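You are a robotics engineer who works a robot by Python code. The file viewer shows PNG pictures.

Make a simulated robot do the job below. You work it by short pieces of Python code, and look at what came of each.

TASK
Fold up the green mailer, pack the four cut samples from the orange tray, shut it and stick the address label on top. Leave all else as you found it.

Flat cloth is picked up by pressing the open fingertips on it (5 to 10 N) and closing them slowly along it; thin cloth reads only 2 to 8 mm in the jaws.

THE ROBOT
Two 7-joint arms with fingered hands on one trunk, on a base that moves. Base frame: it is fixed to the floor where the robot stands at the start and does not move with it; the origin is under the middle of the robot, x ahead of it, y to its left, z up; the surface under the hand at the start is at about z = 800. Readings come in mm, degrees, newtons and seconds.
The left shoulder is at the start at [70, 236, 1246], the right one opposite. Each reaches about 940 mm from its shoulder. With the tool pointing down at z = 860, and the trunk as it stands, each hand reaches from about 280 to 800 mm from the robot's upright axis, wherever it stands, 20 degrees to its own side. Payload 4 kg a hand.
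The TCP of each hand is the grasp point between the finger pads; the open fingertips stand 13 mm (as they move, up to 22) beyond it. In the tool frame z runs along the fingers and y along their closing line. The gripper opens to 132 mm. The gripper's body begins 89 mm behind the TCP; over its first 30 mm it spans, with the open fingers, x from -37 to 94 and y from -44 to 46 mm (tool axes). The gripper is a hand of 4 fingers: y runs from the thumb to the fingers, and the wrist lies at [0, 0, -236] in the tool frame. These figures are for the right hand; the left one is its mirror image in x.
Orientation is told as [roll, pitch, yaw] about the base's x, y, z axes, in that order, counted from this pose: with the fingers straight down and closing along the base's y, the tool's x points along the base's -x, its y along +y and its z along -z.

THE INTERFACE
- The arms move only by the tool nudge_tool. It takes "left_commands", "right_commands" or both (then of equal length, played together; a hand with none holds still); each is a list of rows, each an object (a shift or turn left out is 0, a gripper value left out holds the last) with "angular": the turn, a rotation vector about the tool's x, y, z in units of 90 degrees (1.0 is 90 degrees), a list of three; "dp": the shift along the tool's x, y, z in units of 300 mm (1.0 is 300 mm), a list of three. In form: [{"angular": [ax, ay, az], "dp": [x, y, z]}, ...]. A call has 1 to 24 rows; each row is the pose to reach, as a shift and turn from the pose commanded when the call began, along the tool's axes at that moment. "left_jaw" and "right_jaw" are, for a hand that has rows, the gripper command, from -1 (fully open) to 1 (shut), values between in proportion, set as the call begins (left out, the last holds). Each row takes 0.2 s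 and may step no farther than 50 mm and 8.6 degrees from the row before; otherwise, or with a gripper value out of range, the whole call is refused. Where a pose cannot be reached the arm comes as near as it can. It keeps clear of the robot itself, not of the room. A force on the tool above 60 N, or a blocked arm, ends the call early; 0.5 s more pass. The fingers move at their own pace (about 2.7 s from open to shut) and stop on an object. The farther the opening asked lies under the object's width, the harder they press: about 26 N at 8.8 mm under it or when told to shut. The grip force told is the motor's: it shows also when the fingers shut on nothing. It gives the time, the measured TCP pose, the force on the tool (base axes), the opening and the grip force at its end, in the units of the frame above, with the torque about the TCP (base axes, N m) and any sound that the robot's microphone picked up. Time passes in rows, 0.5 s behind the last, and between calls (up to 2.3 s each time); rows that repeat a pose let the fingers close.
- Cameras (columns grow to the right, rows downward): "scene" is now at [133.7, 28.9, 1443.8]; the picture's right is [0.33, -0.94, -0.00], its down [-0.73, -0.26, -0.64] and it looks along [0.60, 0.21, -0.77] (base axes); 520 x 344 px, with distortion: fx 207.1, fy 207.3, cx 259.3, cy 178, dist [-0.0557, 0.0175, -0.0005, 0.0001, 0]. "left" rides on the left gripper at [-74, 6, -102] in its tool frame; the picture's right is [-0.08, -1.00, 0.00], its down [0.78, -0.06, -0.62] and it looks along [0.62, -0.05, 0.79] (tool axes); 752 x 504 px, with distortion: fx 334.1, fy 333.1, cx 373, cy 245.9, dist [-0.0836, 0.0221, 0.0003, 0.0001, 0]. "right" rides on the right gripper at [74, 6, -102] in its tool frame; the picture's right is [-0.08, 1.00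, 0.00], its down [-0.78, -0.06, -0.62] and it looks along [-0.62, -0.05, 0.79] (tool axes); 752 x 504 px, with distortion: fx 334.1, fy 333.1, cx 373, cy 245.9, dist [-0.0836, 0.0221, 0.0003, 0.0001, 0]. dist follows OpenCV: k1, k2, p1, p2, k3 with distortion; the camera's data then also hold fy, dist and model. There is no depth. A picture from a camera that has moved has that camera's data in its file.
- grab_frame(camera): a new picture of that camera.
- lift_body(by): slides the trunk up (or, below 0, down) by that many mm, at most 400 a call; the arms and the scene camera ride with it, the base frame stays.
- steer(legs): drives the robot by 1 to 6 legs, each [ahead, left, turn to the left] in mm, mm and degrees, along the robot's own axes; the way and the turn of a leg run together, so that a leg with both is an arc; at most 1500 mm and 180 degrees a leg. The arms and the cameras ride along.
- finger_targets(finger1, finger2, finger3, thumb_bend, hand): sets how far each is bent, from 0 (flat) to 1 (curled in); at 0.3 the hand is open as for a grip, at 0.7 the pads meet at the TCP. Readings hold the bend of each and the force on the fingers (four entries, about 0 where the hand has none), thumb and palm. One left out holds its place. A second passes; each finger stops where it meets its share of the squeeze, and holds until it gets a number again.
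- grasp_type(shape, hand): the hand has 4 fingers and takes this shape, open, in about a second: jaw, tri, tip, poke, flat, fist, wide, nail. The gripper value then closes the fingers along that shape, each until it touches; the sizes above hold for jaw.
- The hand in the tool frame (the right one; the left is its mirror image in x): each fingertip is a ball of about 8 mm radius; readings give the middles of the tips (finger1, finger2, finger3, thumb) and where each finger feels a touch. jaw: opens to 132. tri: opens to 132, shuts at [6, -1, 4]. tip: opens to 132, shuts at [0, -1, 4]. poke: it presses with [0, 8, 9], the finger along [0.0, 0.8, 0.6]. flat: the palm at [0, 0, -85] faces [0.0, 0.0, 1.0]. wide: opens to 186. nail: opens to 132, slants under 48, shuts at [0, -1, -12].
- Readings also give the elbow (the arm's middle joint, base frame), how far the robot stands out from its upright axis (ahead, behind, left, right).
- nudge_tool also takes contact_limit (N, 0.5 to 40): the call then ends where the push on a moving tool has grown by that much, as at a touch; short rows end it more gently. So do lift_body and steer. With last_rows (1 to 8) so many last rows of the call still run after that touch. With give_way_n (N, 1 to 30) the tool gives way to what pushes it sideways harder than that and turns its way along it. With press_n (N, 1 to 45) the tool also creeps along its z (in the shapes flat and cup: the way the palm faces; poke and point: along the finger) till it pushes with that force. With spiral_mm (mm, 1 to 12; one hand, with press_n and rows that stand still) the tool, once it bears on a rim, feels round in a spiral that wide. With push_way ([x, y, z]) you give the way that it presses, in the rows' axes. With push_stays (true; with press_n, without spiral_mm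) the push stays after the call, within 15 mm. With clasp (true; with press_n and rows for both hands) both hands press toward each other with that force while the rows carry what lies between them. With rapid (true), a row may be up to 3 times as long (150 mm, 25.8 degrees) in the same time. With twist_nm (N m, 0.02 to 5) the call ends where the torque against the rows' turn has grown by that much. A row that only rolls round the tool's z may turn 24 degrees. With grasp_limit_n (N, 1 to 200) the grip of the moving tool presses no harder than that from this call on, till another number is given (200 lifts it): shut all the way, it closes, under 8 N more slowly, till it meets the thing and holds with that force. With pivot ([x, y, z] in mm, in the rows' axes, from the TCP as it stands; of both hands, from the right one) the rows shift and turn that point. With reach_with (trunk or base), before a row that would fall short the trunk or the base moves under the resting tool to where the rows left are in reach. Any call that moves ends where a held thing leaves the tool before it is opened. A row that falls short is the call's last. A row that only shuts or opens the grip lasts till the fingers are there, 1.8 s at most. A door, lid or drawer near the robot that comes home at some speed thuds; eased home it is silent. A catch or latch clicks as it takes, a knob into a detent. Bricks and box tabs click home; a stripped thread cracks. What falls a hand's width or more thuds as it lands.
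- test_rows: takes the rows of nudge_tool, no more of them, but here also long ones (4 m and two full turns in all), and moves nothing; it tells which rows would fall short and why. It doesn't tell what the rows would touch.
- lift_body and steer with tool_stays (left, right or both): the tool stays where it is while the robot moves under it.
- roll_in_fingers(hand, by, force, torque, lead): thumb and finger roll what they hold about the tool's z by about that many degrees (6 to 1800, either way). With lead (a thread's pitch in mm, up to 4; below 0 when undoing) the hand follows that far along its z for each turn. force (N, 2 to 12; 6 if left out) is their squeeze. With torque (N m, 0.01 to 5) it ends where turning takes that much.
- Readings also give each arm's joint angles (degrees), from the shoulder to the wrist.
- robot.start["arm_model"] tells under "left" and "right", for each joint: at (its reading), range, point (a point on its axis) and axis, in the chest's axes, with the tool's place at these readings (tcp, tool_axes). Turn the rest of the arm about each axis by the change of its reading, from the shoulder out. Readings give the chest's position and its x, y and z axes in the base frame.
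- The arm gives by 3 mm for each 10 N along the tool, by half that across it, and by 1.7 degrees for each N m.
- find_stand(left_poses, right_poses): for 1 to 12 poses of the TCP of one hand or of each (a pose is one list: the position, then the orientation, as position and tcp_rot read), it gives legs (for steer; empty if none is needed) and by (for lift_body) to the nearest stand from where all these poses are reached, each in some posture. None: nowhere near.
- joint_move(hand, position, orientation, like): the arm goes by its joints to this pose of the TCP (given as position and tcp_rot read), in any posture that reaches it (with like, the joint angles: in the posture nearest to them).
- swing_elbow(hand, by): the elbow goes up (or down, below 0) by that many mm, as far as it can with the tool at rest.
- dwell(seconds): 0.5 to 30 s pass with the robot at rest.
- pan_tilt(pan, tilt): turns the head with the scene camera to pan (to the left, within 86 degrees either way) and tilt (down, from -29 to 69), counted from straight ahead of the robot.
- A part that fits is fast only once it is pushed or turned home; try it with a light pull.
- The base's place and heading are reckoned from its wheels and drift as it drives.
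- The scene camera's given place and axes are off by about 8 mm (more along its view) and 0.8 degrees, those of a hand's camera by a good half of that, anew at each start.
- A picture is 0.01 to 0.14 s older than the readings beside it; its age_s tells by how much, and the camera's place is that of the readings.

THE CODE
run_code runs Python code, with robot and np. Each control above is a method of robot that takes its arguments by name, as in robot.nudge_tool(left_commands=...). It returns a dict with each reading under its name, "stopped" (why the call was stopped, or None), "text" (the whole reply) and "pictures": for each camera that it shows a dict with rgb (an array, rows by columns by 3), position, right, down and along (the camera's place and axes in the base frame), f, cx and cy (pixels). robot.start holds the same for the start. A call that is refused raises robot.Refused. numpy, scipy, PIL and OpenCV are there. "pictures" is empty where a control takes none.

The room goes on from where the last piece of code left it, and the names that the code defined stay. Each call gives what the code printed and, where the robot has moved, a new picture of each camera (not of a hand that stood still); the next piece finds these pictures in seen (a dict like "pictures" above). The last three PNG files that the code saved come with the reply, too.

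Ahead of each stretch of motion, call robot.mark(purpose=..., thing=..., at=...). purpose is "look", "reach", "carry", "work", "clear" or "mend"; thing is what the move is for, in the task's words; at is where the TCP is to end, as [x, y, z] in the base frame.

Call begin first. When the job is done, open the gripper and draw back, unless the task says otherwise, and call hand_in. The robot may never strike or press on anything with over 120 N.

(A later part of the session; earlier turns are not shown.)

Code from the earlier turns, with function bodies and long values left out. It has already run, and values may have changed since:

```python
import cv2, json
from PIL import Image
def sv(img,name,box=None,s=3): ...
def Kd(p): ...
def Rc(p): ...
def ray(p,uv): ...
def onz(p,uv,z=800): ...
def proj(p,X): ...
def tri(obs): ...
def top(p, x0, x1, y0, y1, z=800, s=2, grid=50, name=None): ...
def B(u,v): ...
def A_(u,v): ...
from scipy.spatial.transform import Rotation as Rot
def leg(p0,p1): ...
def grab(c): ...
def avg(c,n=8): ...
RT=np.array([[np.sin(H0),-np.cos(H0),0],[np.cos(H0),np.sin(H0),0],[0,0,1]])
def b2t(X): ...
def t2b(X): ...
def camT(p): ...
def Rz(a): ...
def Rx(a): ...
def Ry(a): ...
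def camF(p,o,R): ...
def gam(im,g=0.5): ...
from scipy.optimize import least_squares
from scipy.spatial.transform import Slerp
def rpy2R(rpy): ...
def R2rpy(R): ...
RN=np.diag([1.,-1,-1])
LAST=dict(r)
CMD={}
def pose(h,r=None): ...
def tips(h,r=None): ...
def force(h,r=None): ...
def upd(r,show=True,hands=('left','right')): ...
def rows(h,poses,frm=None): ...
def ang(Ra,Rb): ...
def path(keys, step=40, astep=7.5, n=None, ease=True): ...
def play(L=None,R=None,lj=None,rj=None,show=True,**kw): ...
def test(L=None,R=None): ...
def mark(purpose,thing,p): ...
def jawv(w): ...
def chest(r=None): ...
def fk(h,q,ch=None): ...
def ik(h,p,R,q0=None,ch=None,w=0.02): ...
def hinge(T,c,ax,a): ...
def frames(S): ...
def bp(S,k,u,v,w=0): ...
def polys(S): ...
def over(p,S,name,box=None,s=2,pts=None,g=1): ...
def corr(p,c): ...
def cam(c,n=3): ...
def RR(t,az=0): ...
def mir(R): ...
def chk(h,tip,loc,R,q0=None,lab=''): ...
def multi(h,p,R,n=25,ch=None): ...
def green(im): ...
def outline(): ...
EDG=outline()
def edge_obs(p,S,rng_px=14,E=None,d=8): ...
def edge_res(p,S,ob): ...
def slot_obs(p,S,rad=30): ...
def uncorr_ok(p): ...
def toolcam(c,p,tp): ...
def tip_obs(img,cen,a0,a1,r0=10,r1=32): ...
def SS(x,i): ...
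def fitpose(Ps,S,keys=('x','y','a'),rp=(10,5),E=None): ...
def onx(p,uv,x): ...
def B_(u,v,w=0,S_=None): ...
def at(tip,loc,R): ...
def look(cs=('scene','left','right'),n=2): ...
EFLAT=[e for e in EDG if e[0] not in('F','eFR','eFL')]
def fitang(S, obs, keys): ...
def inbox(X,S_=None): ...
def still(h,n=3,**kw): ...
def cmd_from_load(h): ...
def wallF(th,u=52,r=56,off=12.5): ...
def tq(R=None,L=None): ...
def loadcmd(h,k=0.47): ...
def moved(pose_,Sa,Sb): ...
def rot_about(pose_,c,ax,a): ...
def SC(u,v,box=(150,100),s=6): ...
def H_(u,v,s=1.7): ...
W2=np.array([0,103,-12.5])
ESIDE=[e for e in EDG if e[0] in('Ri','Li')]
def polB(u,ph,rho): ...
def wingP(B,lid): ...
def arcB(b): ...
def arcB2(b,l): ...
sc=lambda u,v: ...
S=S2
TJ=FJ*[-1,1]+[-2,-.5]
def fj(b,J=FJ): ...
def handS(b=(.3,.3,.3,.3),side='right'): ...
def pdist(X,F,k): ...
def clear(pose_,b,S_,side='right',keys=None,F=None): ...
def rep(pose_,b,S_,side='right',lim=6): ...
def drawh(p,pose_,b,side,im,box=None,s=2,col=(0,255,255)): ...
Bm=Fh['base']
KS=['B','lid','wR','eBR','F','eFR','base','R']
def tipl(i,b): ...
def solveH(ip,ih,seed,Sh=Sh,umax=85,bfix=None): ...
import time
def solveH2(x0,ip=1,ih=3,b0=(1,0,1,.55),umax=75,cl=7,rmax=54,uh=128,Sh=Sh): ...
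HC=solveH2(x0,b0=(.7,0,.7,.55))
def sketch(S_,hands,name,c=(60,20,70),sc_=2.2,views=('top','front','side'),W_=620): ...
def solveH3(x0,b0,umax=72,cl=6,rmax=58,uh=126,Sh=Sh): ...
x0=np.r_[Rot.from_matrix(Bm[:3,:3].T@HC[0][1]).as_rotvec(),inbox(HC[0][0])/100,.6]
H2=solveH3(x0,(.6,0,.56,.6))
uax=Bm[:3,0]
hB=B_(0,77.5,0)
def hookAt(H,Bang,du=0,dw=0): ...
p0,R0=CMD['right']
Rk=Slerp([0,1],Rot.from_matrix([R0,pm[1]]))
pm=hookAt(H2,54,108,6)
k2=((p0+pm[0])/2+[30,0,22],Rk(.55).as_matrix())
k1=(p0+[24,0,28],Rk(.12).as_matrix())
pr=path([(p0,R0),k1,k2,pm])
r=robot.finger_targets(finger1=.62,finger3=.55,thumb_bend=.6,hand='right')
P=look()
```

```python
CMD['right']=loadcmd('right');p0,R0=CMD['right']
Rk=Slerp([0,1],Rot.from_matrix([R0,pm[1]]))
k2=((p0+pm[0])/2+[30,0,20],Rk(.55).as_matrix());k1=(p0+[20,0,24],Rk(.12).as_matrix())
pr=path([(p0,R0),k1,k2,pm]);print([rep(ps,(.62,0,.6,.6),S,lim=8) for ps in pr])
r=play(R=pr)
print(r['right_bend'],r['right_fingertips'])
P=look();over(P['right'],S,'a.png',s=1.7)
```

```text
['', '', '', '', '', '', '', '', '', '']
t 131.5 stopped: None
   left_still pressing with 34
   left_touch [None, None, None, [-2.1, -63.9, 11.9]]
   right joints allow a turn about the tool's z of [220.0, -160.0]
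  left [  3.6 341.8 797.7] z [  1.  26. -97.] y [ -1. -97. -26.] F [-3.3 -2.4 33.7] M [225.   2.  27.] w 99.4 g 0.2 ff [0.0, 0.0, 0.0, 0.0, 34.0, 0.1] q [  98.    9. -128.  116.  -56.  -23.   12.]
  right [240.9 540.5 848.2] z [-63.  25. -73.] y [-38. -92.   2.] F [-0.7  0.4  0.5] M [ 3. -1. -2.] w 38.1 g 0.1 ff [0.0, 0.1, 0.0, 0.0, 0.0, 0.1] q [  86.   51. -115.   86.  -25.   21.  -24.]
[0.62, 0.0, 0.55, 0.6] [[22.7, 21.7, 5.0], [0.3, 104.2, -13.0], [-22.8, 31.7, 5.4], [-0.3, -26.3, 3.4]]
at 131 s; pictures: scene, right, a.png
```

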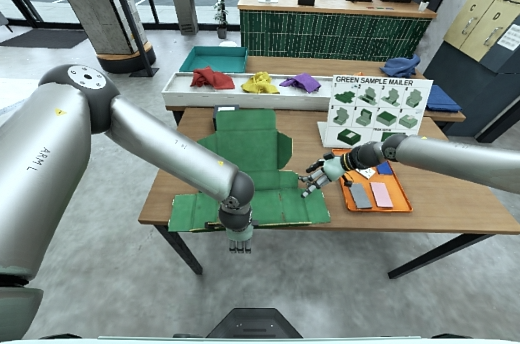

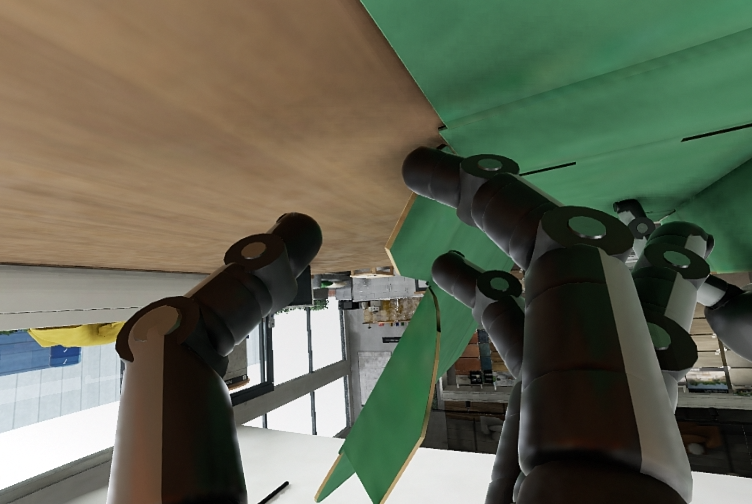

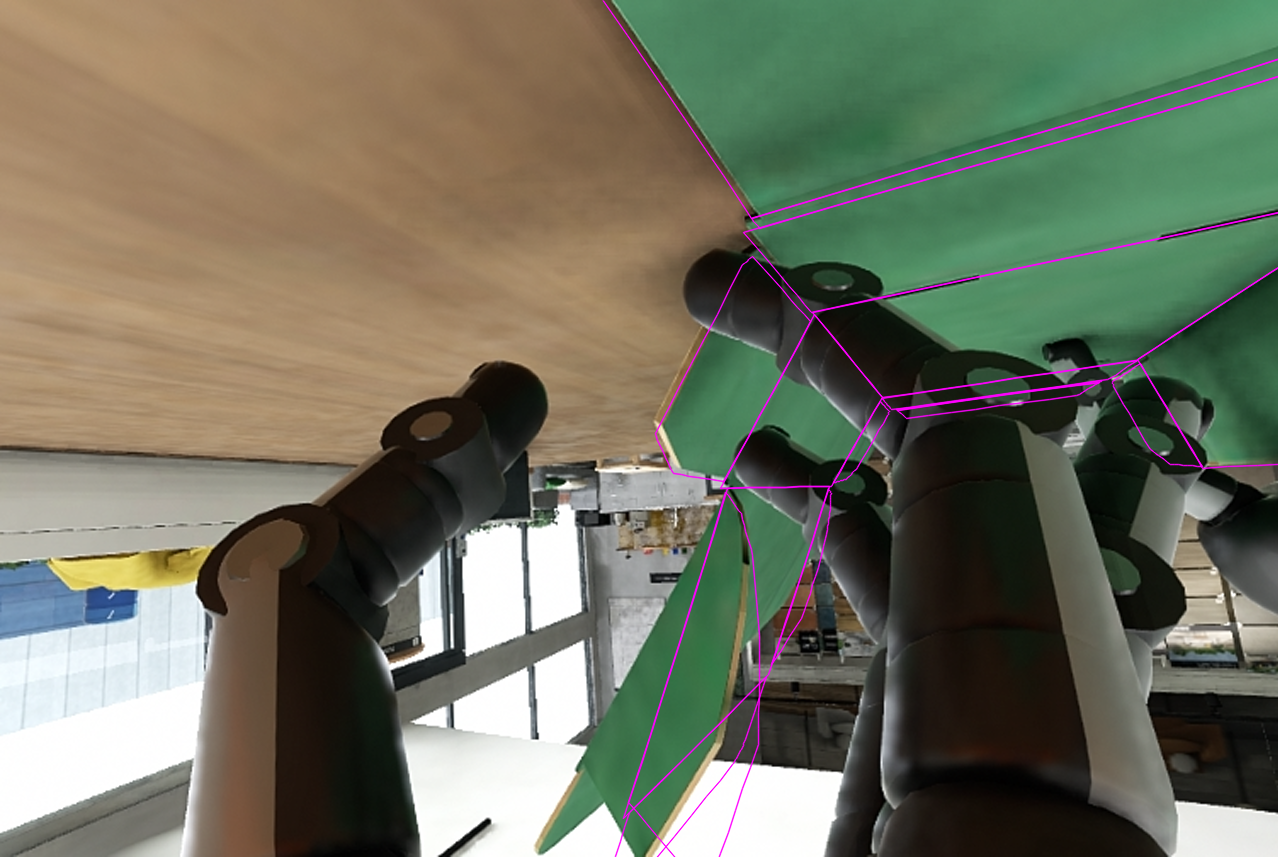

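```python
obs=[(P['right'],'eBR',(189,135),H_(657,425)),(P['right'],'lid',(108,304),H_(580,768)),(P['right'],'wR',(174.5,219),H_(723,745)),(P['right'],'eBR',(165,147),H_(672,470)),(P['scene'],'lid',(108,304),sc(636,147)),(P['scene'],'lid',(-108,304),sc(329,152))]
S=fitang(S,obs,['B','lid','wR'])
over(P['right'],S,'a.png',s=1.7)
for b in (.55,.6,.62): print(b,fj(b)[3],fj(b,TJ)[3])
```

```text
{'B': 53.5, 'lid': 2.4, 'wR': 52.5} [-2.6  4.2 -3.9  3.9 -0.   0.1 -1.   0.7  0.3 -1.7 -0.6 -0.9]
0.55 [32.4  5. ] [-34.4   4.5]
0.6 [24.3  5. ] [-26.3   4.5]
0.62 [21.  5.] [-23.    4.5]
at 131 s; pictures: a.png
```

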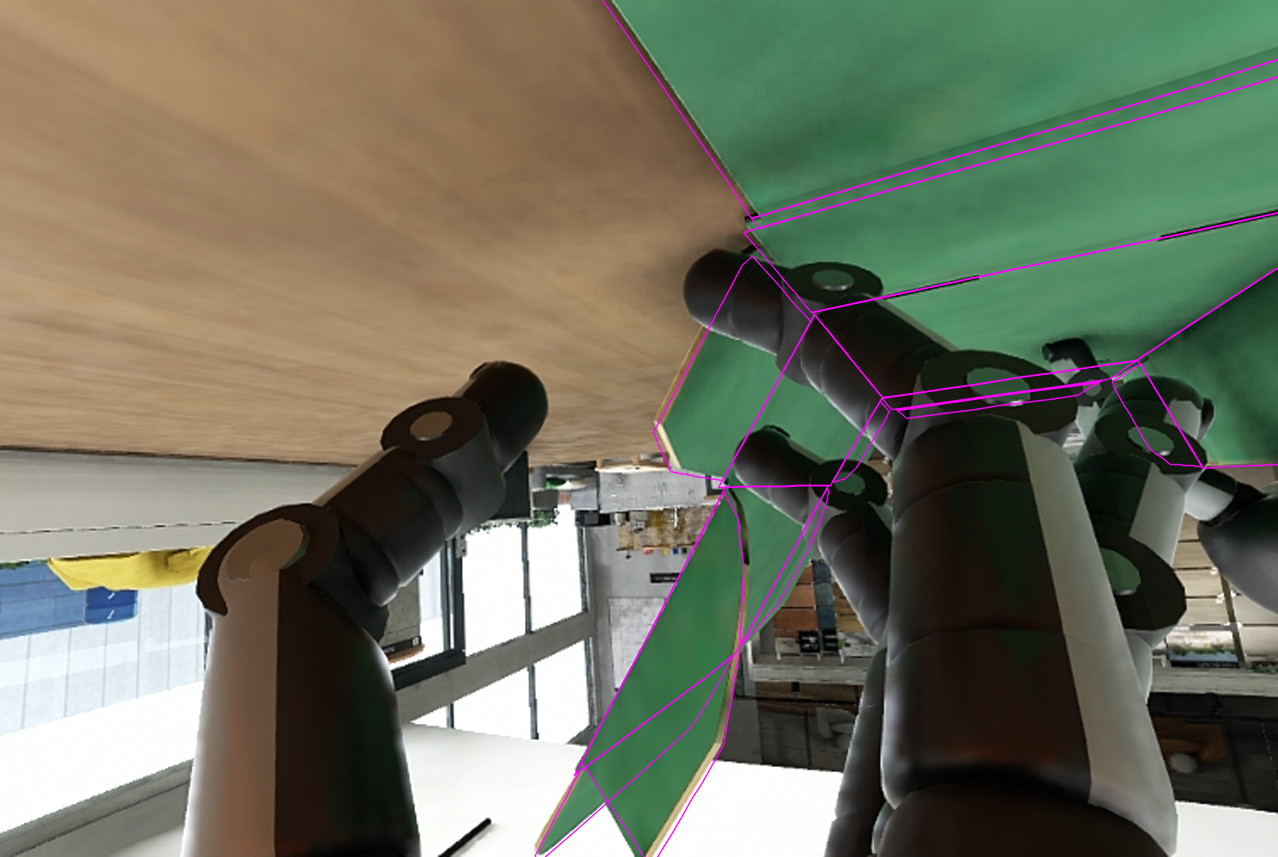

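```python
bH=np.array([.62,0,.55,.6]);Sh=dict(S,B=83,lid=7,wR=52,eBR=6)
def solveH4(x0,b,umax=74,cl=6,rmax=56,uh=124,Sh=Sh):
    Fh=frames(Sh)
    un=lambda x:(B_(*(x[3:6]*100)),Bm[:3,:3]@Rot.from_rotvec(x[:3]).as_matrix())
    def f(x):
        ps=un(x);o,N=clear(ps,b,Sh,keys=KS,F=Fh);del o['table'];r=[]
        for k,d in o.items():
            lim=np.full(len(d),float(cl))
            if k in('base','R'): lim[np.char.startswith(N,'f2')]=0
            if k in('B','eBR'): lim[(N=='thT')]=0;lim[(N=='thd')]=0;lim[N=='thm']=4
            r.append(2*np.minimum(0,d-lim))
        tp=inbox(ps[0]+ps[1]@tipl(1,b));th=ps[0]+ps[1]@tipl(3,b)
        L=(th-Fh['eBR'][:3,3])@Fh['eBR'][:3,:3]
        e=[4*(tp[2]-9),.3*max(0,tp[0]-umax),.5*max(0,abs(tp[1])-30),6*(L[2]+10.5),max(0,L[0]-uh),max(0,L[1]-77.5-rmax),8*(1+ps[1][2,2])]
        return np.concatenate(r+[e])
    z=least_squares(f,x0,diff_step=1e-3,max_nfev=120,x_scale=.1);ps=un(z.x)
    print('cost %.0f'%z.cost,'press',inbox(ps[0]+ps[1]@tipl(1,b)).round(),'hook',inbox(ps[0]+ps[1]@tipl(3,b)).round(),'z',(Bm[:3,:3].T@ps[1][:,2]).round(2),'x',(Bm[:3,:3].T@ps[1][:,0]).round(2));print('    ',rep(ps,b,Sh,lim=8))
    return ps,b
x0=np.r_[Rot.from_matrix(Bm[:3,:3].T@H2[0][1]).as_rotvec(),inbox(H2[0][0])/100]
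H4=solveH4(x0,bH)
sketch(Sh,[(*H4,'right')],'a.png',c=(130,20,70))
def hookAt(H,Bang,du=0,dw=0): 
    p,R=rot_about(H[0],hB,uax,Bang-83);return (p+uax*du+[0,0,dw],R)
print(ang(CMD['right'][1],hookAt(H4,50)[1]),inbox(CMD['right'][0]),inbox(hookAt(H4,50,80)[0]))
for du in (92,75,60,45,30,15,0): print(du,rep(hookAt(H4,48,du),bH,S,lim=6))
```

```text
cost 10 press [ 78. -25.   9.] hook [92. 97. 52.] z [-0.8  0.4 -0.5] x [ 0.6  0.2 -0.8]
     base/f1T 7, base/f1d 6, base/f2T 1, base/f2d 5, B/thT 3, B/thd 3, B/thm 4, lid/thm 7, eBR/thm 4, eBR/thp 6, wR/body 6, wR/thm 7, Ri/cam 8, table/f1d 8, table/f2T 3, table/f2d 7
18.52383219513348 [220.8 101.2  43.7] [169.7  96.9  40. ]
92 
75 
60 
45 
30 
15 
0 wR/body 5
at 131 s; pictures: a.png
```

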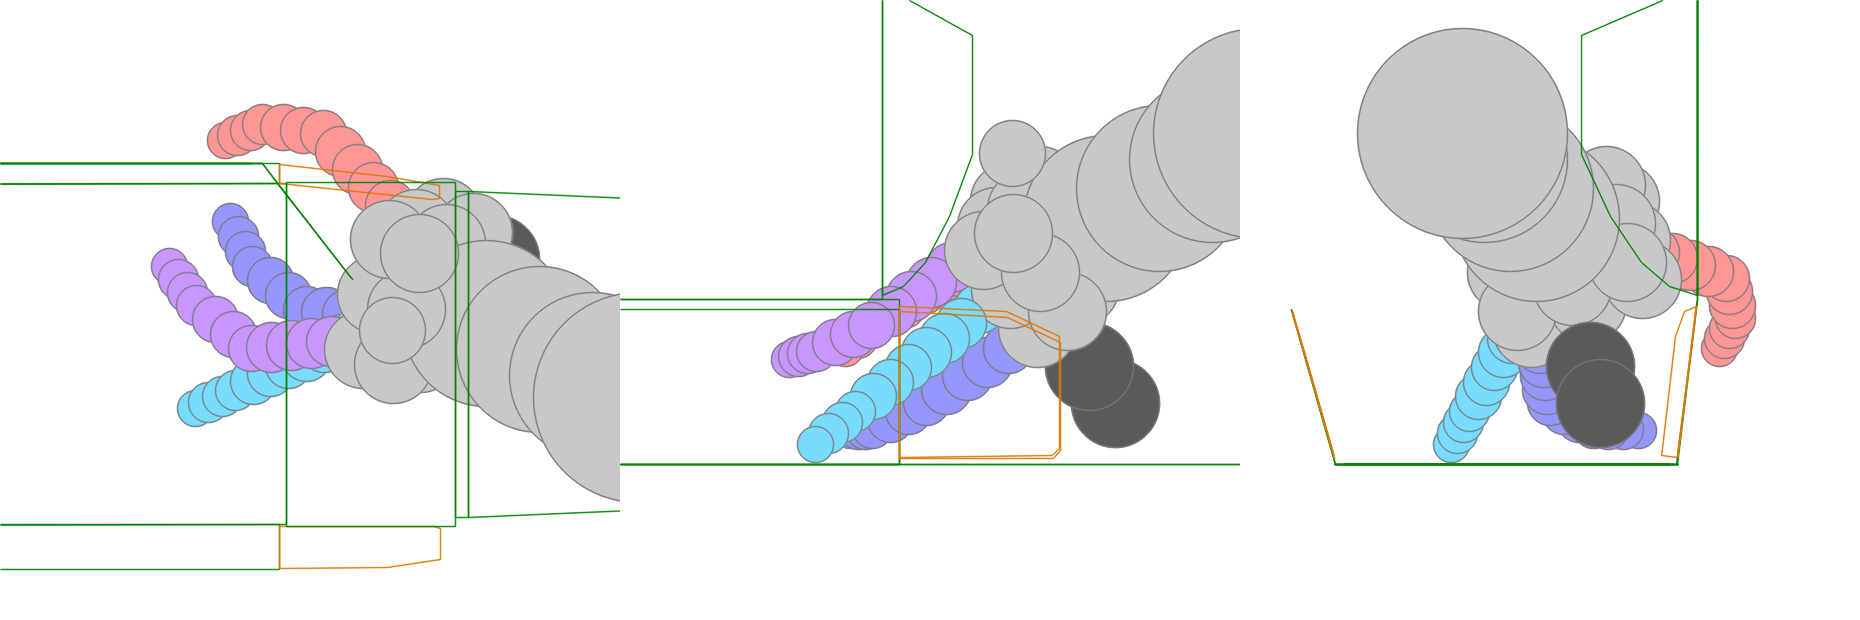

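```python
keys=[CMD['right'],hookAt(H4,49,72,1),hookAt(H4,50,28),hookAt(H4,58,5),hookAt(H4,70,0,1),hookAt(H4,83,0,3)]
pr=path(keys,step=26,astep=6)
for ps in pr[:7]: print(inbox(ps[0]).round(),rep(ps,bH,S,lim=5))
print(len(pr),tq(R=pr))
mark('work','back wall of the green mailer',pr[-1][0])
r=play(R=pr)
print([inbox(t).round(1) for t in tips('right')])
P=look();over(P['right'],dict(Sh,B=80,eBR=0),'a.png',s=1.7)
```

```text
[209. 100.  43.] 
[194.  99.  42.] 
[175.  98.  41.] 
[151.  97.  40.] 
[122.  97.  40.] 
[100.  93.  41.] B/thT 1, B/thd 2, eBR/thd 4, eBR/thm 2
[92. 88. 43.] B/thT -5, B/thd -5, B/thm -5, lid/thd -1, lid/thm 2, eBR/thd -2, eBR/thm -6, wR/thd -0, wR/thm 1
11 every row is in reach
t 134.2 stopped: None
   left_still pressing with 34
   left_touch [None, None, None, [-2.1, -64.0, 10.7]]
   right_touch [None, None, None, [-2.6, -26.7, -20.4]]
   right joints allow a turn about the tool's z of [270.0, -130.0]
  left [  3.6 341.8 797.5] z [  1.  26. -97.] y [ -1. -97. -26.] F [-3.8 -3.5 33.5] M [221.   2.  29.] w 99.4 g 0.1 ff [0.1, 0.1, 0.0, 0.1, 33.9, 0.1] q [  97.    9. -128.  116.  -56.  -23.   12.]
  right [113.4 501.6 850.8] z [-83.  33. -45.] y [-14. -91. -39.] F [0.6 0.7 0.1] M [-4. -0. -3.] w 38.7 g 0.5 ff [0.0, 0.0, 0.1, 0.0, 0.5, 0.1] q [  73.   48. -112.   94.    1.   14.  -50.]
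[array([95.9, 58. , 18.3]), array([ 80.7, -27.8,  11.9]), array([68.1, 39.1, 50.6]), array([93. , 96.3, 56.1])]
at 134 s; pictures: scene, right, a.png
```

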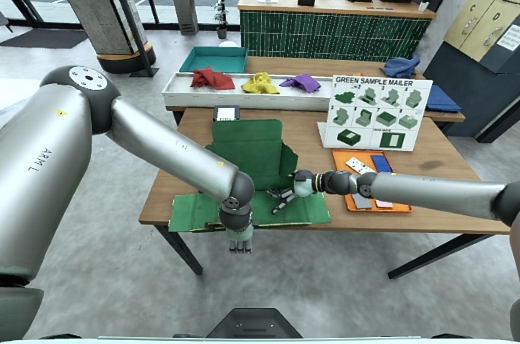

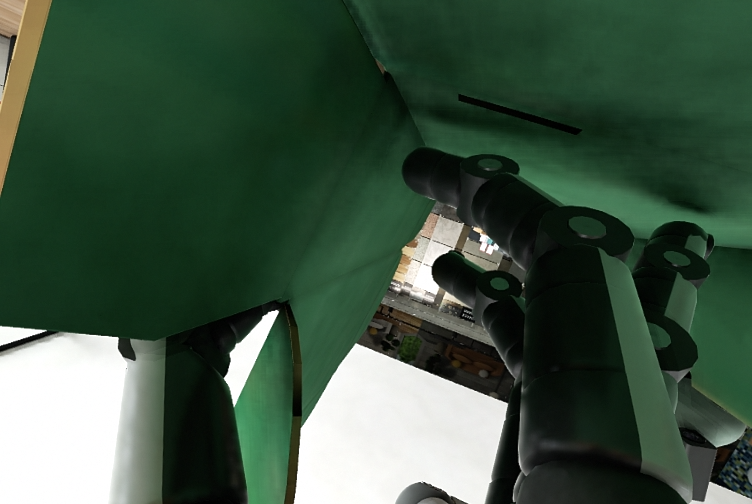

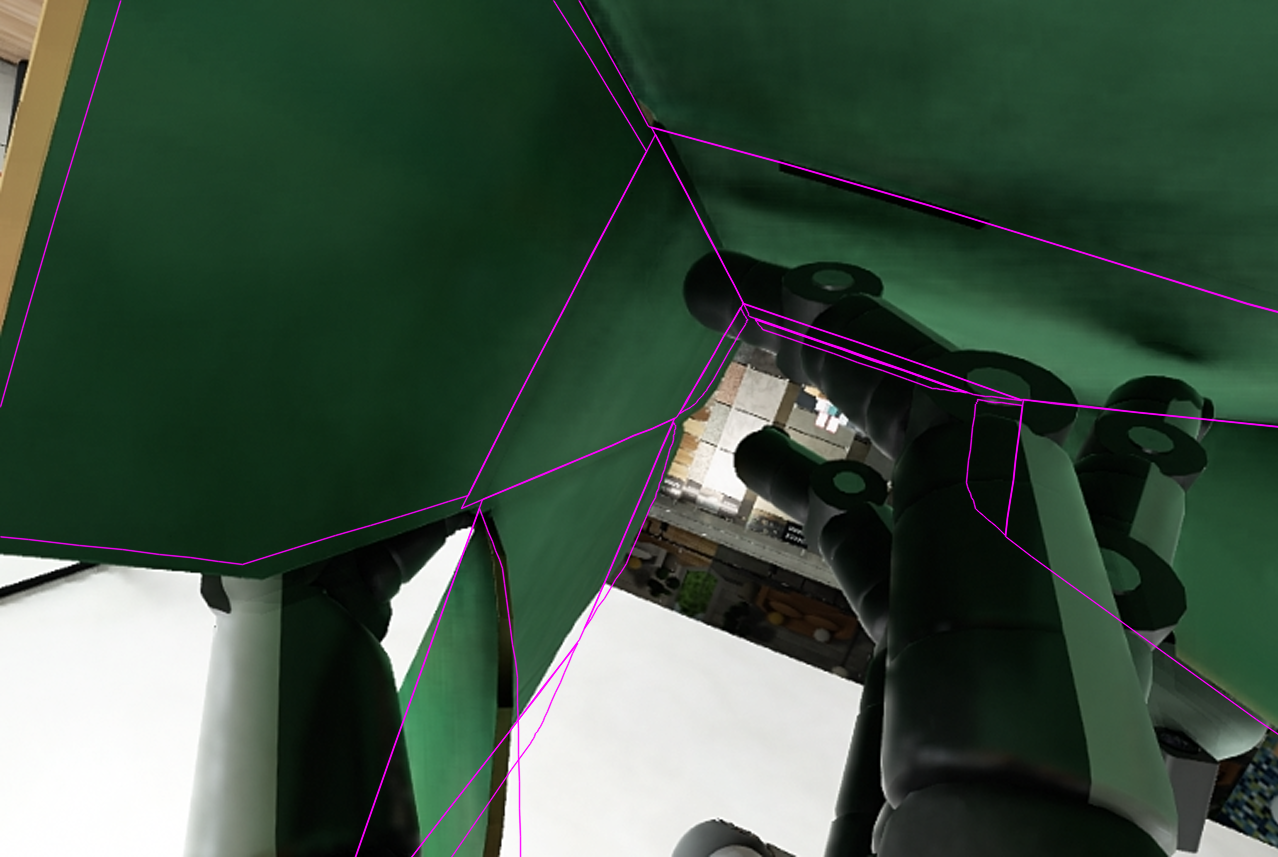

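```python
def pressrows(h,loc,N,n=4,c=1.5):
    p,R=CMD[h];r_=R@np.array(loc,float)/1000;M=np.cross(r_,[0,0,N])
    return [(p,Rot.from_rotvec(-np.radians(c*M*min(1,(i+1)/(n-1)))).as_matrix()@R) for i in range(n)]
pr=pressrows('right',tipl(1,bH),26,5)
mark('work','base of the green mailer',pr[-1][0]-[0,0,3])
r=play(R=pr,press_n=26,push_way=(CMD['right'][1].T@[0,0,-1.]).tolist(),push_stays=True)
print([inbox(t).round(1) for t in tips('right')],r['right_bend'],r['right_fingertips'])
P=look();over(P['right'],dict(Sh,B=80,eBR=0),'a.png',s=1.7)
```

```text
t 135.8 stopped: None
   left_still pressing with 34
   left_touch [None, None, None, [-1.4, -63.9, 10.3]]
   right_still pressing with 26
   right_touch [None, [4.5, 113.9, -11.9], None, [-2.9, -32.2, -29.0]]
   right joints allow a turn about the tool's z of [280.0, -130.0]
  left [  3.6 341.4 797.4] z [  1.  26. -97.] y [ -1. -97. -26.] F [-3.8 -2.8 33.7] M [220.   5.  28.] w 99.8 g 0.1 ff [0.0, 0.0, 0.1, 0.0, 33.5, 0.0] q [  97.    9. -128.  116.  -56.  -23.   12.]
  right [112.2 502.8 843.9] z [-84.  32. -45.] y [-14. -91. -39.] F [ 2.2  1.2 25.4] M [-265.    2.   29.] w 41.2 g 13.1 ff [0.1, 25.3, 0.0, 0.0, 0.8, 0.0] q [  72.   48. -111.   92.    1.   16.  -50.]
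[array([94.7, 59.1, 11.5]), array([ 80.7, -27.2,   6.4]), array([67.3, 40.1, 44.1]), array([ 90. , 100.7,  48. ])] [0.62, 0.0, 0.55, 0.63] [[22.7, 21.7, 5.0], [-0.1, 104.1, -13.8], [-22.8, 31.7, 5.4], [0.0, -28.9, 8.0]]
at 136 s; pictures: scene, right, a.png
```

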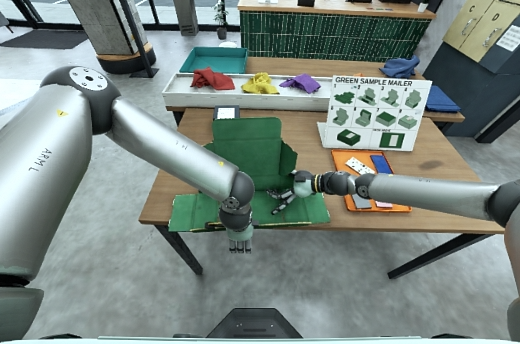

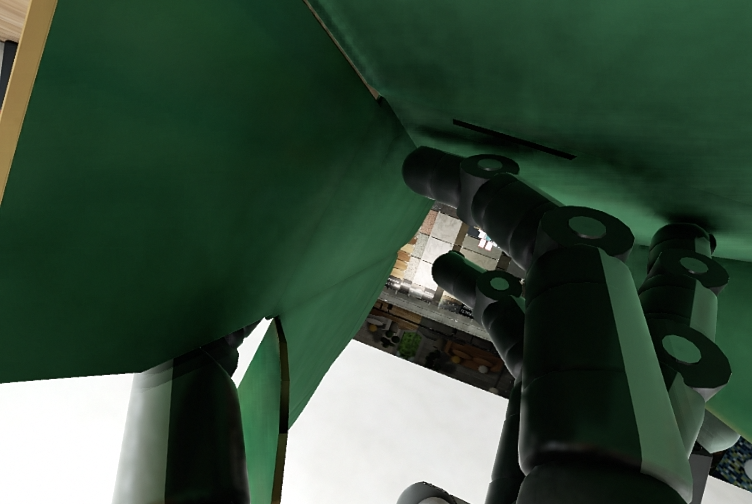

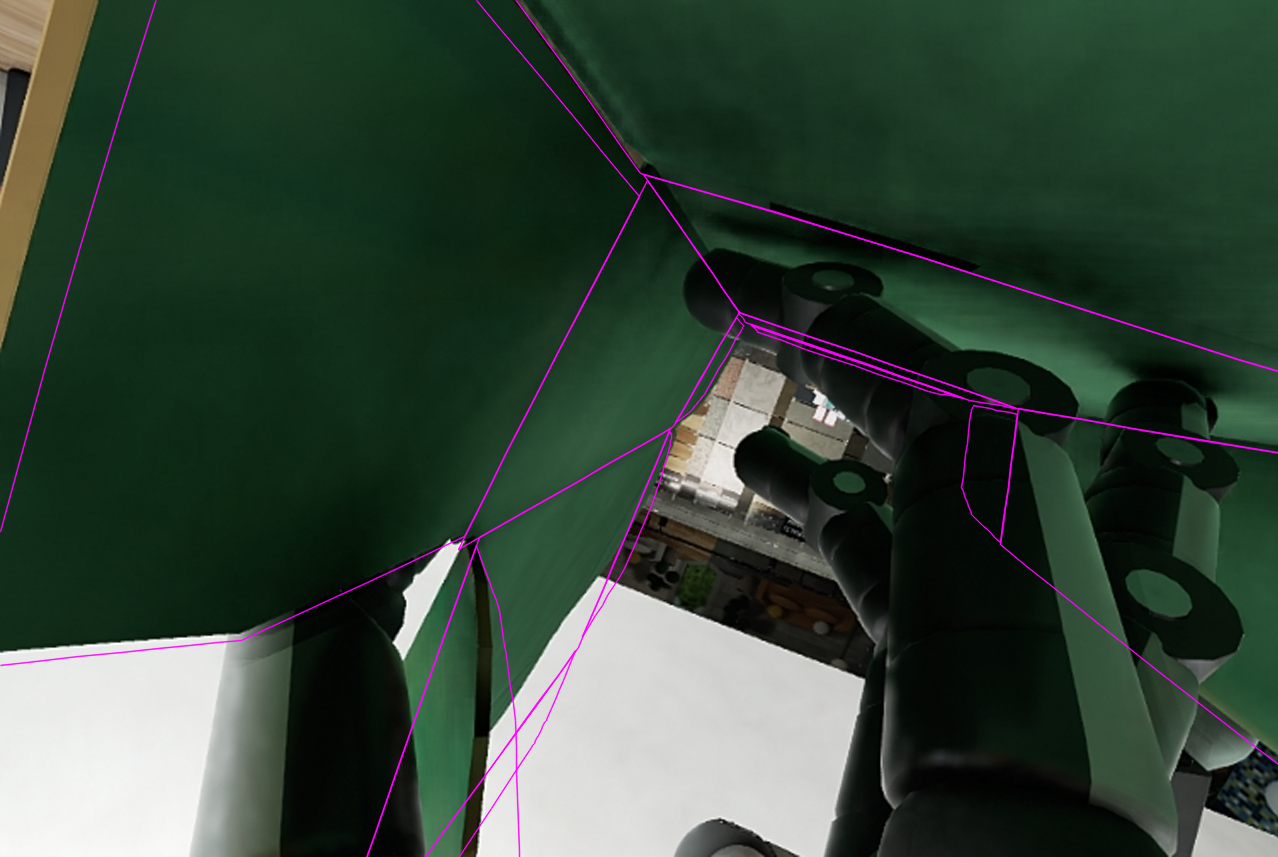

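```python
S=dict(S,B=79,lid=5,wR=52,eBR=0)
KC={'F':.2,'B':.2,'lid':.19,'tuck':.18,'wR':.125,'wL':.125,'R':.137,'Rs':.137,'Ri':.13,'L':.137,'Ls':.137,'Li':.13,'eFL':.062,'eBL':.062,'eFR':.062,'eBR':.062}
def w2b(w): return float(np.interp(w,[0,50,100,132],[.7,.54,.4,.3]))
def dense(ps,ws,m=8):
    o=[]
    for i in range(len(ps)-1):
        sl=Slerp([0,1],Rot.from_matrix([ps[i][1],ps[i+1][1]]))
        for t in np.arange(1,m+1)/m: o.append(((ps[i][0]*(1-t)+ps[i+1][0]*t,sl(t).as_matrix()),np.array(ws[i])*(1-t)+np.array(ws[i+1])*t))
    return o
def simul(S0,sets,ps,bs,side,pan,lo={},hi={},m=6,ty=60,show=True,extra=None):
    ks=list(sets);st=np.array([sets[k] for k in ks],float);x=np.array([S0.get(k,0.) for k in ks],float);kk=np.sqrt([KC[k] for k in ks])
    L=np.array([lo.get(k,-60) for k in ks]);Hh=np.array([hi.get(k,136) for k in ks]);out=[]
    for j,(p,b) in enumerate(dense(ps,bs,m)):
        Pp,Rr,N=handS(b*np.ones(4),side);X=p[0]+Pp@p[1].T
        def f(x):
            s=dict(S0);s.update(zip(ks,x));F=frames(s)
            return np.concatenate([kk*(x-st)]+[12*np.minimum(0,pdist(X,F[k],k)-Rr) for k in pan]+[5*np.minimum(0,x-L),5*np.maximum(0,x-Hh)]+([extra(s,F)] if extra else []))
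        x=least_squares(f,x,diff_step=None,max_nfev=12,x_scale=3.).x
        st=np.clip(st,x-ty,x+ty);s=dict(S0);s.update(zip(ks,x.round(1)))
        if j%m==m-1:
            out.append(s)
            if show: print(j//m,inbox(p[0],S0).round(),dict(zip(ks,[int(round(v)) for v in x])),'|',rep(p,b*np.ones(4),s,side,lim=1.5))
    print('set',dict(zip(ks,st.round())));return out
def RE(t,yaw=0,lean=0): return Rz(S['a']+yaw)@Rx(lean)@Ry(-t)@RN
CMD['left']=loadcmd('left');l0=CMD['left'];print(inbox(l0[0]),inbox(pose('left')[0]))
wE=40;bE=w2b(wE);fT=np.r_[0,fj(bE)[3]];tT=np.r_[0,fj(bE,TJ)[3]];print(fT,tT)
```

```text
[-28.3 -78.5 -21.5] [-29.2 -81.6  -6.1]
[ 0.  28.8  5. ] [  0.  -30.8   4.5]
at 136 s; pictures: none, as the robot has not moved
```

```python
wE=40;bE=w2b(wE)
fk_=lambda u,v,w,t,yaw=0,lean=0,loc=fT: at(B_(u,v,w),loc,RE(t,yaw,lean))
tk_=lambda u,v,w,t,yaw=0,lean=0: at(B_(u,v,w),tT,RE(t,yaw,lean))
lup=(pose('left')[0]+[-4,-4,26],RE(3,0,10))
keys1=[l0,lup,fk_(-90,-122,42,15,0,3),fk_(-168,-118,44,30),fk_(-184,-80,44,35),fk_(-160,-36,44,38),fk_(-122,-27,44,40),fk_(-82,-50,44,42)]
keys2=[keys1[-1],fk_(-130,-27,45,44),tk_(-190,62,44,47),tk_(-208,100,42,50),tk_(-180,108,42,50),tk_(-172,68,44,48),tk_(-148,32,46,46),tk_(-112,26,46,44),tk_(-76,42,46,42)]
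p1=path(keys1,step=30);p2=path(keys2,step=30);print(len(p1),len(p2))
bs=[max(bE,0)if i>5 else np.interp(i,[0,6],[.4,bE]) for i in range(len(p1)+len(p2)+1)]
t0=time.time()
o=simul(S,{'F':74,'eFL':0,'eBL':0},[pose('left')]+p1[1:]+p2,bs,'left',['F','eFL','eBL'],m=5)
print(time.time()-t0)
```

```text
13 13
0 [-34. -86.  22.] {'F': 74, 'eFL': 0, 'eBL': 0} | 
1 [-55. -91.  38.] {'F': 74, 'eFL': 0, 'eBL': 0} | 
2 [-87. -94.  48.] {'F': 74, 'eFL': 0, 'eBL': 0} | 
3 [-119.  -92.   48.] {'F': 74, 'eFL': 0, 'eBL': 0} | 
4 [-154.  -90.   48.] {'F': 74, 'eFL': 0, 'eBL': 0} | 
5 [-177.  -84.   48.] {'F': 74, 'eFL': 0, 'eBL': 0} | 
6 [-187.  -50.   48.] {'F': 71, 'eFL': 31, 'eBL': 0} | eFL/f3T 0
7 [-174.  -19.   48.] {'F': 74, 'eFL': 0, 'eBL': 0} | 
8 [-154.   -3.   48.] {'F': 74, 'eFL': 0, 'eBL': 0} | 
9 [-125.    2.   48.] {'F': 74, 'eFL': 0, 'eBL': 0} | 
10 [-103.   -6.   48.] {'F': 74, 'eFL': 0, 'eBL': 0} | 
11 [-85. -21.  48.] {'F': 74, 'eFL': 0, 'eBL': 0} | 
12 [-104.  -12.   48.] {'F': 74, 'eFL': 0, 'eBL': 0} | 
13 [-126.   -2.   49.] {'F': 74, 'eFL': 0, 'eBL': 0} | 
14 [-150.    9.   48.] {'F': 74, 'eFL': 0, 'eBL': 0} | 
15 [-178.   21.   48.] {'F': 74, 'eFL': 0, 'eBL': 0} | 
16 [-199.   39.   47.] {'F': 74, 'eFL': 0, 'eBL': 0} | 
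17 [-211.   68.   45.] {'F': 74, 'eFL': 0, 'eBL': 0} | 
18 [-183.   77.   45.] {'F': 74, 'eFL': 0, 'eBL': 0} | 
19 [-178.   48.   46.] {'F': 74, 'eFL': 0, 'eBL': 17} | eBL/thT 0
20 [-167.   17.   48.] {'F': 74, 'eFL': 0, 'eBL': 48} | eBL/thT -0
21 [-147.    0.   49.] {'F': 74, 'eFL': 0, 'eBL': 73} | eBL/thT -0
22 [-120.   -4.   49.] {'F': 74, 'eFL': 0, 'eBL': 99} | eBL/thT -0
23 [-98.  -1.  49.] {'F': 74, 'eFL': 0, 'eBL': 121} | eBL/thT 0, eBL/thd 1
24 [-79.  11.  49.] {'F': 74, 'eFL': 0, 'eBL': 144} | eBL/thT 1, eBL/thd -1, eBL/thm 1
set {'F': np.float64(74.0), 'eFL': np.float64(0.0), 'eBL': np.float64(84.0)}
1.6101737022399902
at 136 s; pictures: none, as the robot has not moved
```

```python
keys1=[l0,lup,fk_(-90,-124,42,12,0,3),fk_(-150,-118,44,20),fk_(-162,-80,44,25),fk_(-150,-46,44,30),fk_(-118,-33,44,35),fk_(-84,-48,44,38)]
keys2=[keys1[-1],fk_(-130,-27,45,43),tk_(-190,62,44,47),tk_(-208,100,42,50),tk_(-178,108,42,50),tk_(-166,68,44,48),tk_(-144,34,46,46),tk_(-112,27,46,44),tk_(-80,39,46,42)]
p1=path(keys1,step=30);p2=path(keys2,step=30);print(len(p1),len(p2))
bs=[max(bE,0)if i>5 else np.interp(i,[0,6],[.4,bE]) for i in range(len(p1)+len(p2)+1)]
o=simul(S,{'F':74,'eFL':0,'eBL':0},[pose('left')]+p1[1:]+p2,bs,'left',['F','eFL','eBL'],m=5)
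print(tq(L=p1+p2[:10]))
```

```text
11 12
0 [-35. -86.  24.] {'F': 74, 'eFL': 0, 'eBL': 0} | 
1 [-59. -93.  40.] {'F': 74, 'eFL': 0, 'eBL': 0} | 
2 [-92. -95.  48.] {'F': 74, 'eFL': 0, 'eBL': 0} | 
3 [-128.  -92.   49.] {'F': 74, 'eFL': 0, 'eBL': 0} | 
4 [-155.  -87.   49.] {'F': 74, 'eFL': 0, 'eBL': 0} | 
5 [-164.  -53.   49.] {'F': 74, 'eFL': 46, 'eBL': 0} | eFL/f3T -0
6 [-155.  -22.   48.] {'F': 77, 'eFL': 81, 'eBL': 0} | eFL/f3T -0
7 [-133.   -6.   48.] {'F': 71, 'eFL': 105, 'eBL': 0} | eFL/f3T -0
8 [-107.   -7.   48.] {'F': 68, 'eFL': 125, 'eBL': 0} | eFL/f3T -0, eFL/f3d 1
9 [-87. -19.  48.] {'F': 49, 'eFL': 136, 'eBL': 0} | eFL/f3T -0, eFL/f3d 0
10 [-107.  -10.   48.] {'F': 68, 'eFL': 127, 'eBL': 0} | eFL/f3T 0, eFL/f3d 1
11 [-130.    0.   49.] {'F': 73, 'eFL': 105, 'eBL': 0} | eFL/f3T 0
12 [-157.   12.   48.] {'F': 74, 'eFL': 81, 'eBL': 0} | eFL/f3T 0
13 [-185.   25.   47.] {'F': 74, 'eFL': 76, 'eBL': 0} | 
14 [-205.   50.   46.] {'F': 74, 'eFL': 76, 'eBL': 0} | 
15 [-205.   74.   45.] {'F': 74, 'eFL': 76, 'eBL': 0} | 
16 [-177.   71.   45.] {'F': 74, 'eFL': 76, 'eBL': 0} | 
17 [-169.   36.   47.] {'F': 74, 'eFL': 76, 'eBL': 33} | eBL/thT -0
18 [-153.    7.   49.] {'F': 66, 'eFL': 84, 'eBL': 65} | eBL/thT -0, eFL/f3T 0
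19 [-128.   -2.   49.] {'F': 72, 'eFL': 106, 'eBL': 91} | eBL/thT -0, eFL/f3T -0
20 [-103.   -2.   49.] {'F': 69, 'eFL': 125, 'eBL': 116} | eBL/thT -0, eBL/thd 1, eFL/f3T 0, eFL/f3d 1
21 [-83.   8.  49.] {'F': 64, 'eFL': 124, 'eBL': 139} | eBL/thT 1, eBL/thd -0, eFL/f2T 1, eFL/f2d -0, eFL/f3d -0, eFL/f3m 1
set {'F': np.float64(74.0), 'eFL': np.float64(76.0), 'eBL': np.float64(79.0)}
every row is in reach
at 136 s; pictures: scene
```

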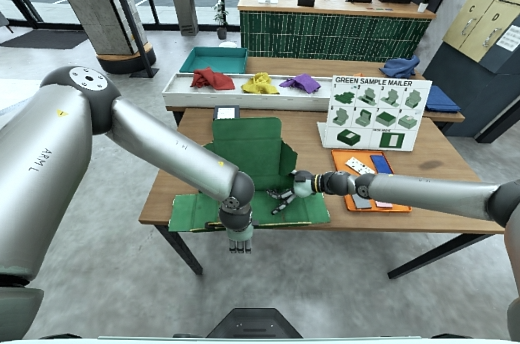

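```python
def loadcmd(h,k=0.42,c=1.5):
    p,R=pose(h);f=R.T@force(h);M=RT@np.array(LAST[h+'_moment'])
    return (p-R@(f*[.15,.15,k]),Rot.from_rotvec(-np.radians(c*M)).as_matrix()@R)
CMD['left']=loadcmd('left');l0=CMD['left']
keys1=[l0,lup,fk_(-70,-124,38,9,0,4)]
mark('reach','front left ear of the green mailer',fk_(-150,-118,44,20)[0])
r=play(L=path(keys1,step=30,ease=False),lj=jawv(wE),show=False);print(r['stopped'],(pose('left')[0]-CMD['left'][0]).round(1),ang(pose('left')[1],CMD['left'][1]))
if not r['stopped']:
    CMD['left']=pose('left')
    keys1=[CMD['left'],fk_(-150,-118,44,20),fk_(-162,-80,44,25),fk_(-150,-46,44,30),fk_(-118,-33,44,35),fk_(-90,-42,44,38)]
    mark('work','front left ear of the green mailer',keys1[-1][0])
    r=play(L=path(keys1,step=28));print([inbox(t).round() for t in tips('left')])
P=look();over(P['left'],dict(S,F=62,eFL=135),'a.png',s=1.7);over(P['scene'],dict(S,F=62,eFL=135),'b.png',box=(150,100,350,260),s=6)
```

```text
None [-1.  -3.9 -0. ] 1.237580423284048
t 139.8 stopped: None
   left_touch [[-24.1, 27.9, 7.6], [-0.9, 23.2, 8.4], [22.1, 19.0, 7.4], None]
   right_still pressing with 26
   right_touch [None, [5.5, 112.5, -11.2], None, [-4.8, -34.9, -24.1]]
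   left joints allow a turn about the tool's z of [150.0, -210.0]
  left [-67.7 403.1 851.4] z [ 61.   4. -79.] y [   6. -100.    0.] F [-4.2 -5.9  2.8] M [-16.   7.  -8.] w 41.3 g 0.0 ff [4.2, 2.6, 0.6, 0.0, 0.0, 0.0] q [  90.   53. -117.  108.  -32.   12.  -32.]
  right [114.9 506.8 846.8] z [-83.  31. -46.] y [-13. -91. -39.] F [ 7.7  5.1 27.5] M [-276.  -24.   78.] w 44.8 g 14.1 ff [0.0, 28.2, 0.0, 0.0, 1.0, 0.0] q [  72.   48. -112.   92.    1.   17.  -51.]
[array([-111.,  -47.,   29.]), array([-93., -43.,  44.]), array([-74., -41.,  58.]), array([-93.,  15.,  45.])]
at 140 s; pictures: scene, right, left, a.png, b.png
```

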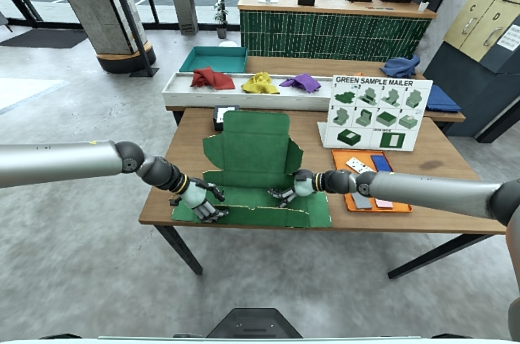

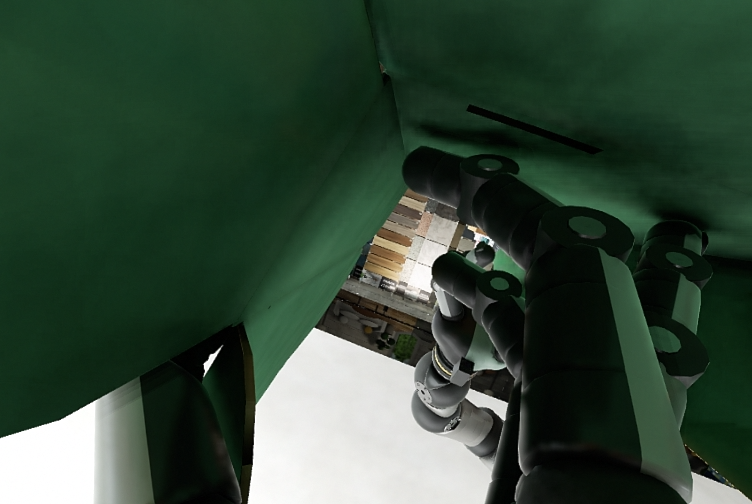

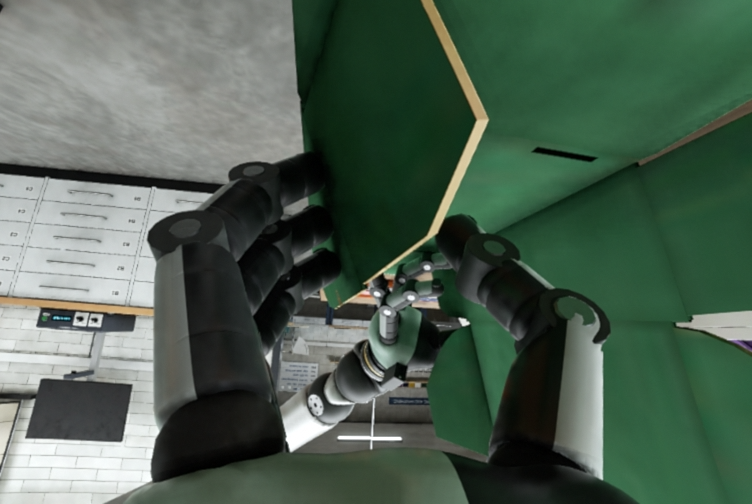

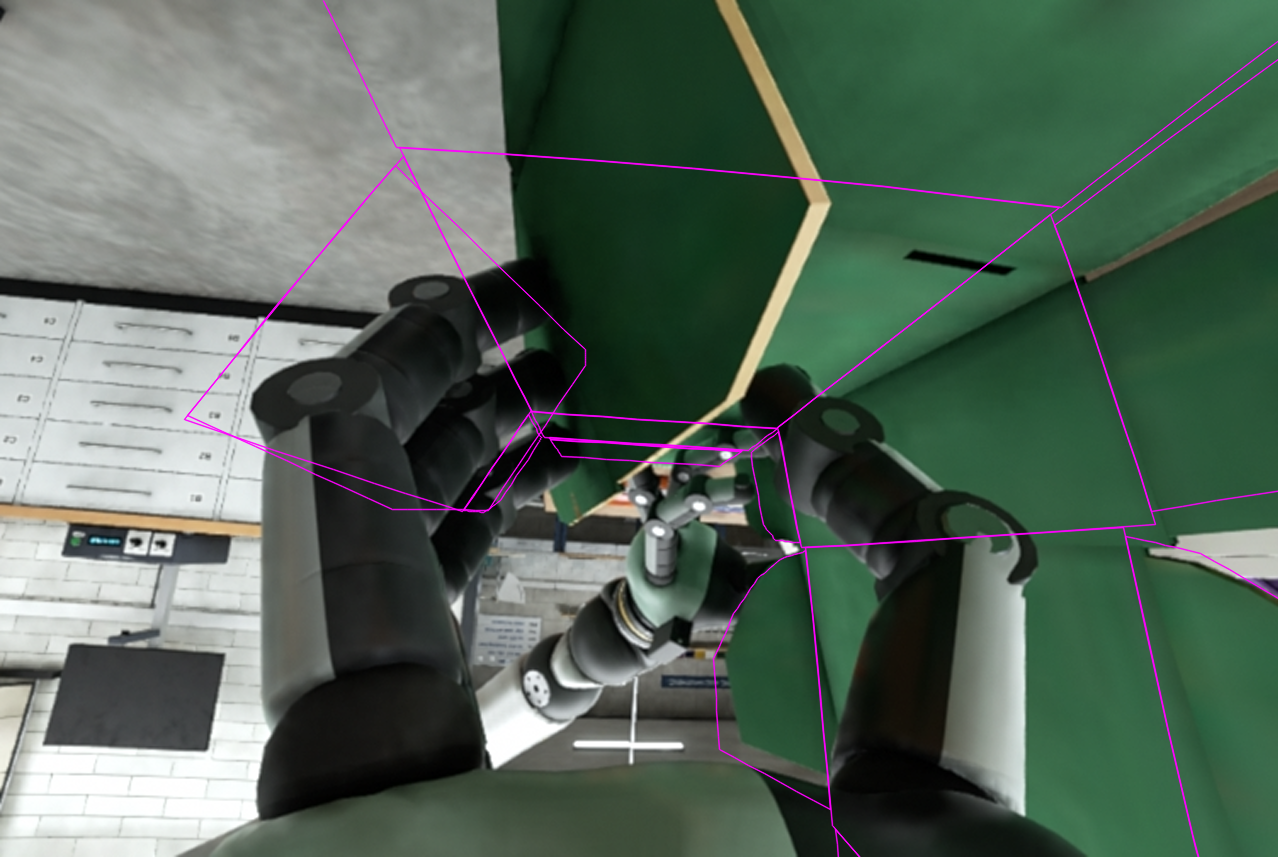

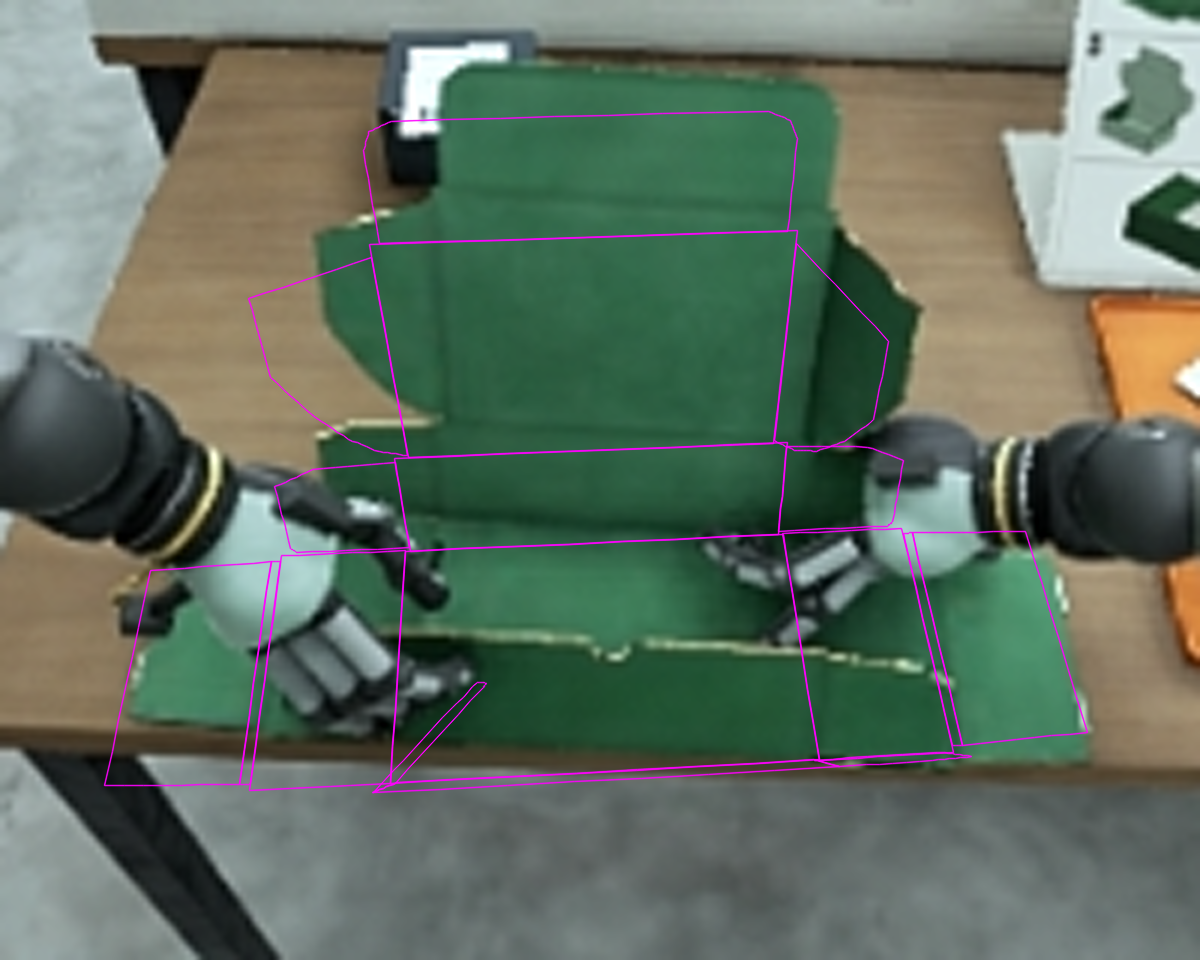

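```python
print(EDG if len(str(EDG))<1500 else len(EDG)); print(EFLAT); print(ESIDE)
sv(P['scene']['rgb'],'a.png',(160,160,340,240),7)
Image.fromarray(cv2.resize(gam(P['left']['rgb'],.6),None,fx=1.7,fy=1.7,interpolation=cv2.INTER_CUBIC)).save('b.png')
Image.fromarray(cv2.resize(gam(P['right']['rgb'],.6),None,fx=1.7,fy=1.7,interpolation=cv2.INTER_CUBIC)).save('c.png')
```

```text
[('Ri', (206, -74), (272, -71)), ('Ri', (206, 74), (272, 71)), ('Ri', (276, -22), (276, 22)), ('eBR', (189, 88), (189, 131)), ('eBR', (186, 136.5), (168, 145.5)), ('eFR', (189, -88), (189, -131)), ('eFR', (186, -136.5), (168, -145.5)), ('eFR', (160, -147.3), (120, -149.7)), ('F', (15, -151), (112, -151)), ('wR', (174.5, 224), (174.5, 269)), ('wR', (170, 274.6), (114, 294)), ('tuck', (103, 310), (103, 355)), ('Li', (-206, -74), (-272, -71)), ('Li', (-206, 74), (-272, 71)), ('Li', (-276, -22), (-276, 22)), ('eBL', (-189, 88), (-189, 131)), ('eBL', (-186, 136.5), (-168, 145.5)), ('eFL', (-189, -88), (-189, -131)), ('eFL', (-186, -136.5), (-168, -145.5)), ('eFL', (-160, -147.3), (-120, -149.7)), ('F', (-15, -151), (-112, -151)), ('wL', (-174.5, 224), (-174.5, 269)), ('wL', (-170, 274.6), (-114, 294)), ('tuck', (-103, 310), (-103, 355)), ('tuck', (-85, 372), (85, 372))]
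[('Ri', (206, -74), (272, -71)), ('Ri', (206, 74), (272, 71)), ('Ri', (276, -22), (276, 22)), ('eBR', (189, 88), (189, 131)), ('eBR', (186, 136.5), (168, 145.5)), ('wR', (174.5, 224), (174.5, 269)), ('wR', (170, 274.6), (114, 294)), ('tuck', (103, 310), (103, 355)), ('Li', (-206, -74), (-272, -71)), ('Li', (-206, 74), (-272, 71)), ('Li', (-276, -22), (-276, 22)), ('eBL', (-189, 88), (-189, 131)), ('eBL', (-186, 136.5), (-168, 145.5)), ('wL', (-174.5, 224), (-174.5, 269)), ('wL', (-170, 274.6), (-114, 294)), ('tuck', (-103, 310), (-103, 355)), ('tuck', (-85, 372), (85, 372))]
[('Ri', (206, -74), (272, -71)), ('Ri', (206, 74), (272, 71)), ('Ri', (276, -22), (276, 22)), ('Li', (-206, -74), (-272, -71)), ('Li', (-206, 74), (-272, 71)), ('Li', (-276, -22), (-276, 22))]
at 140 s; pictures: a.png, b.png, c.png
```

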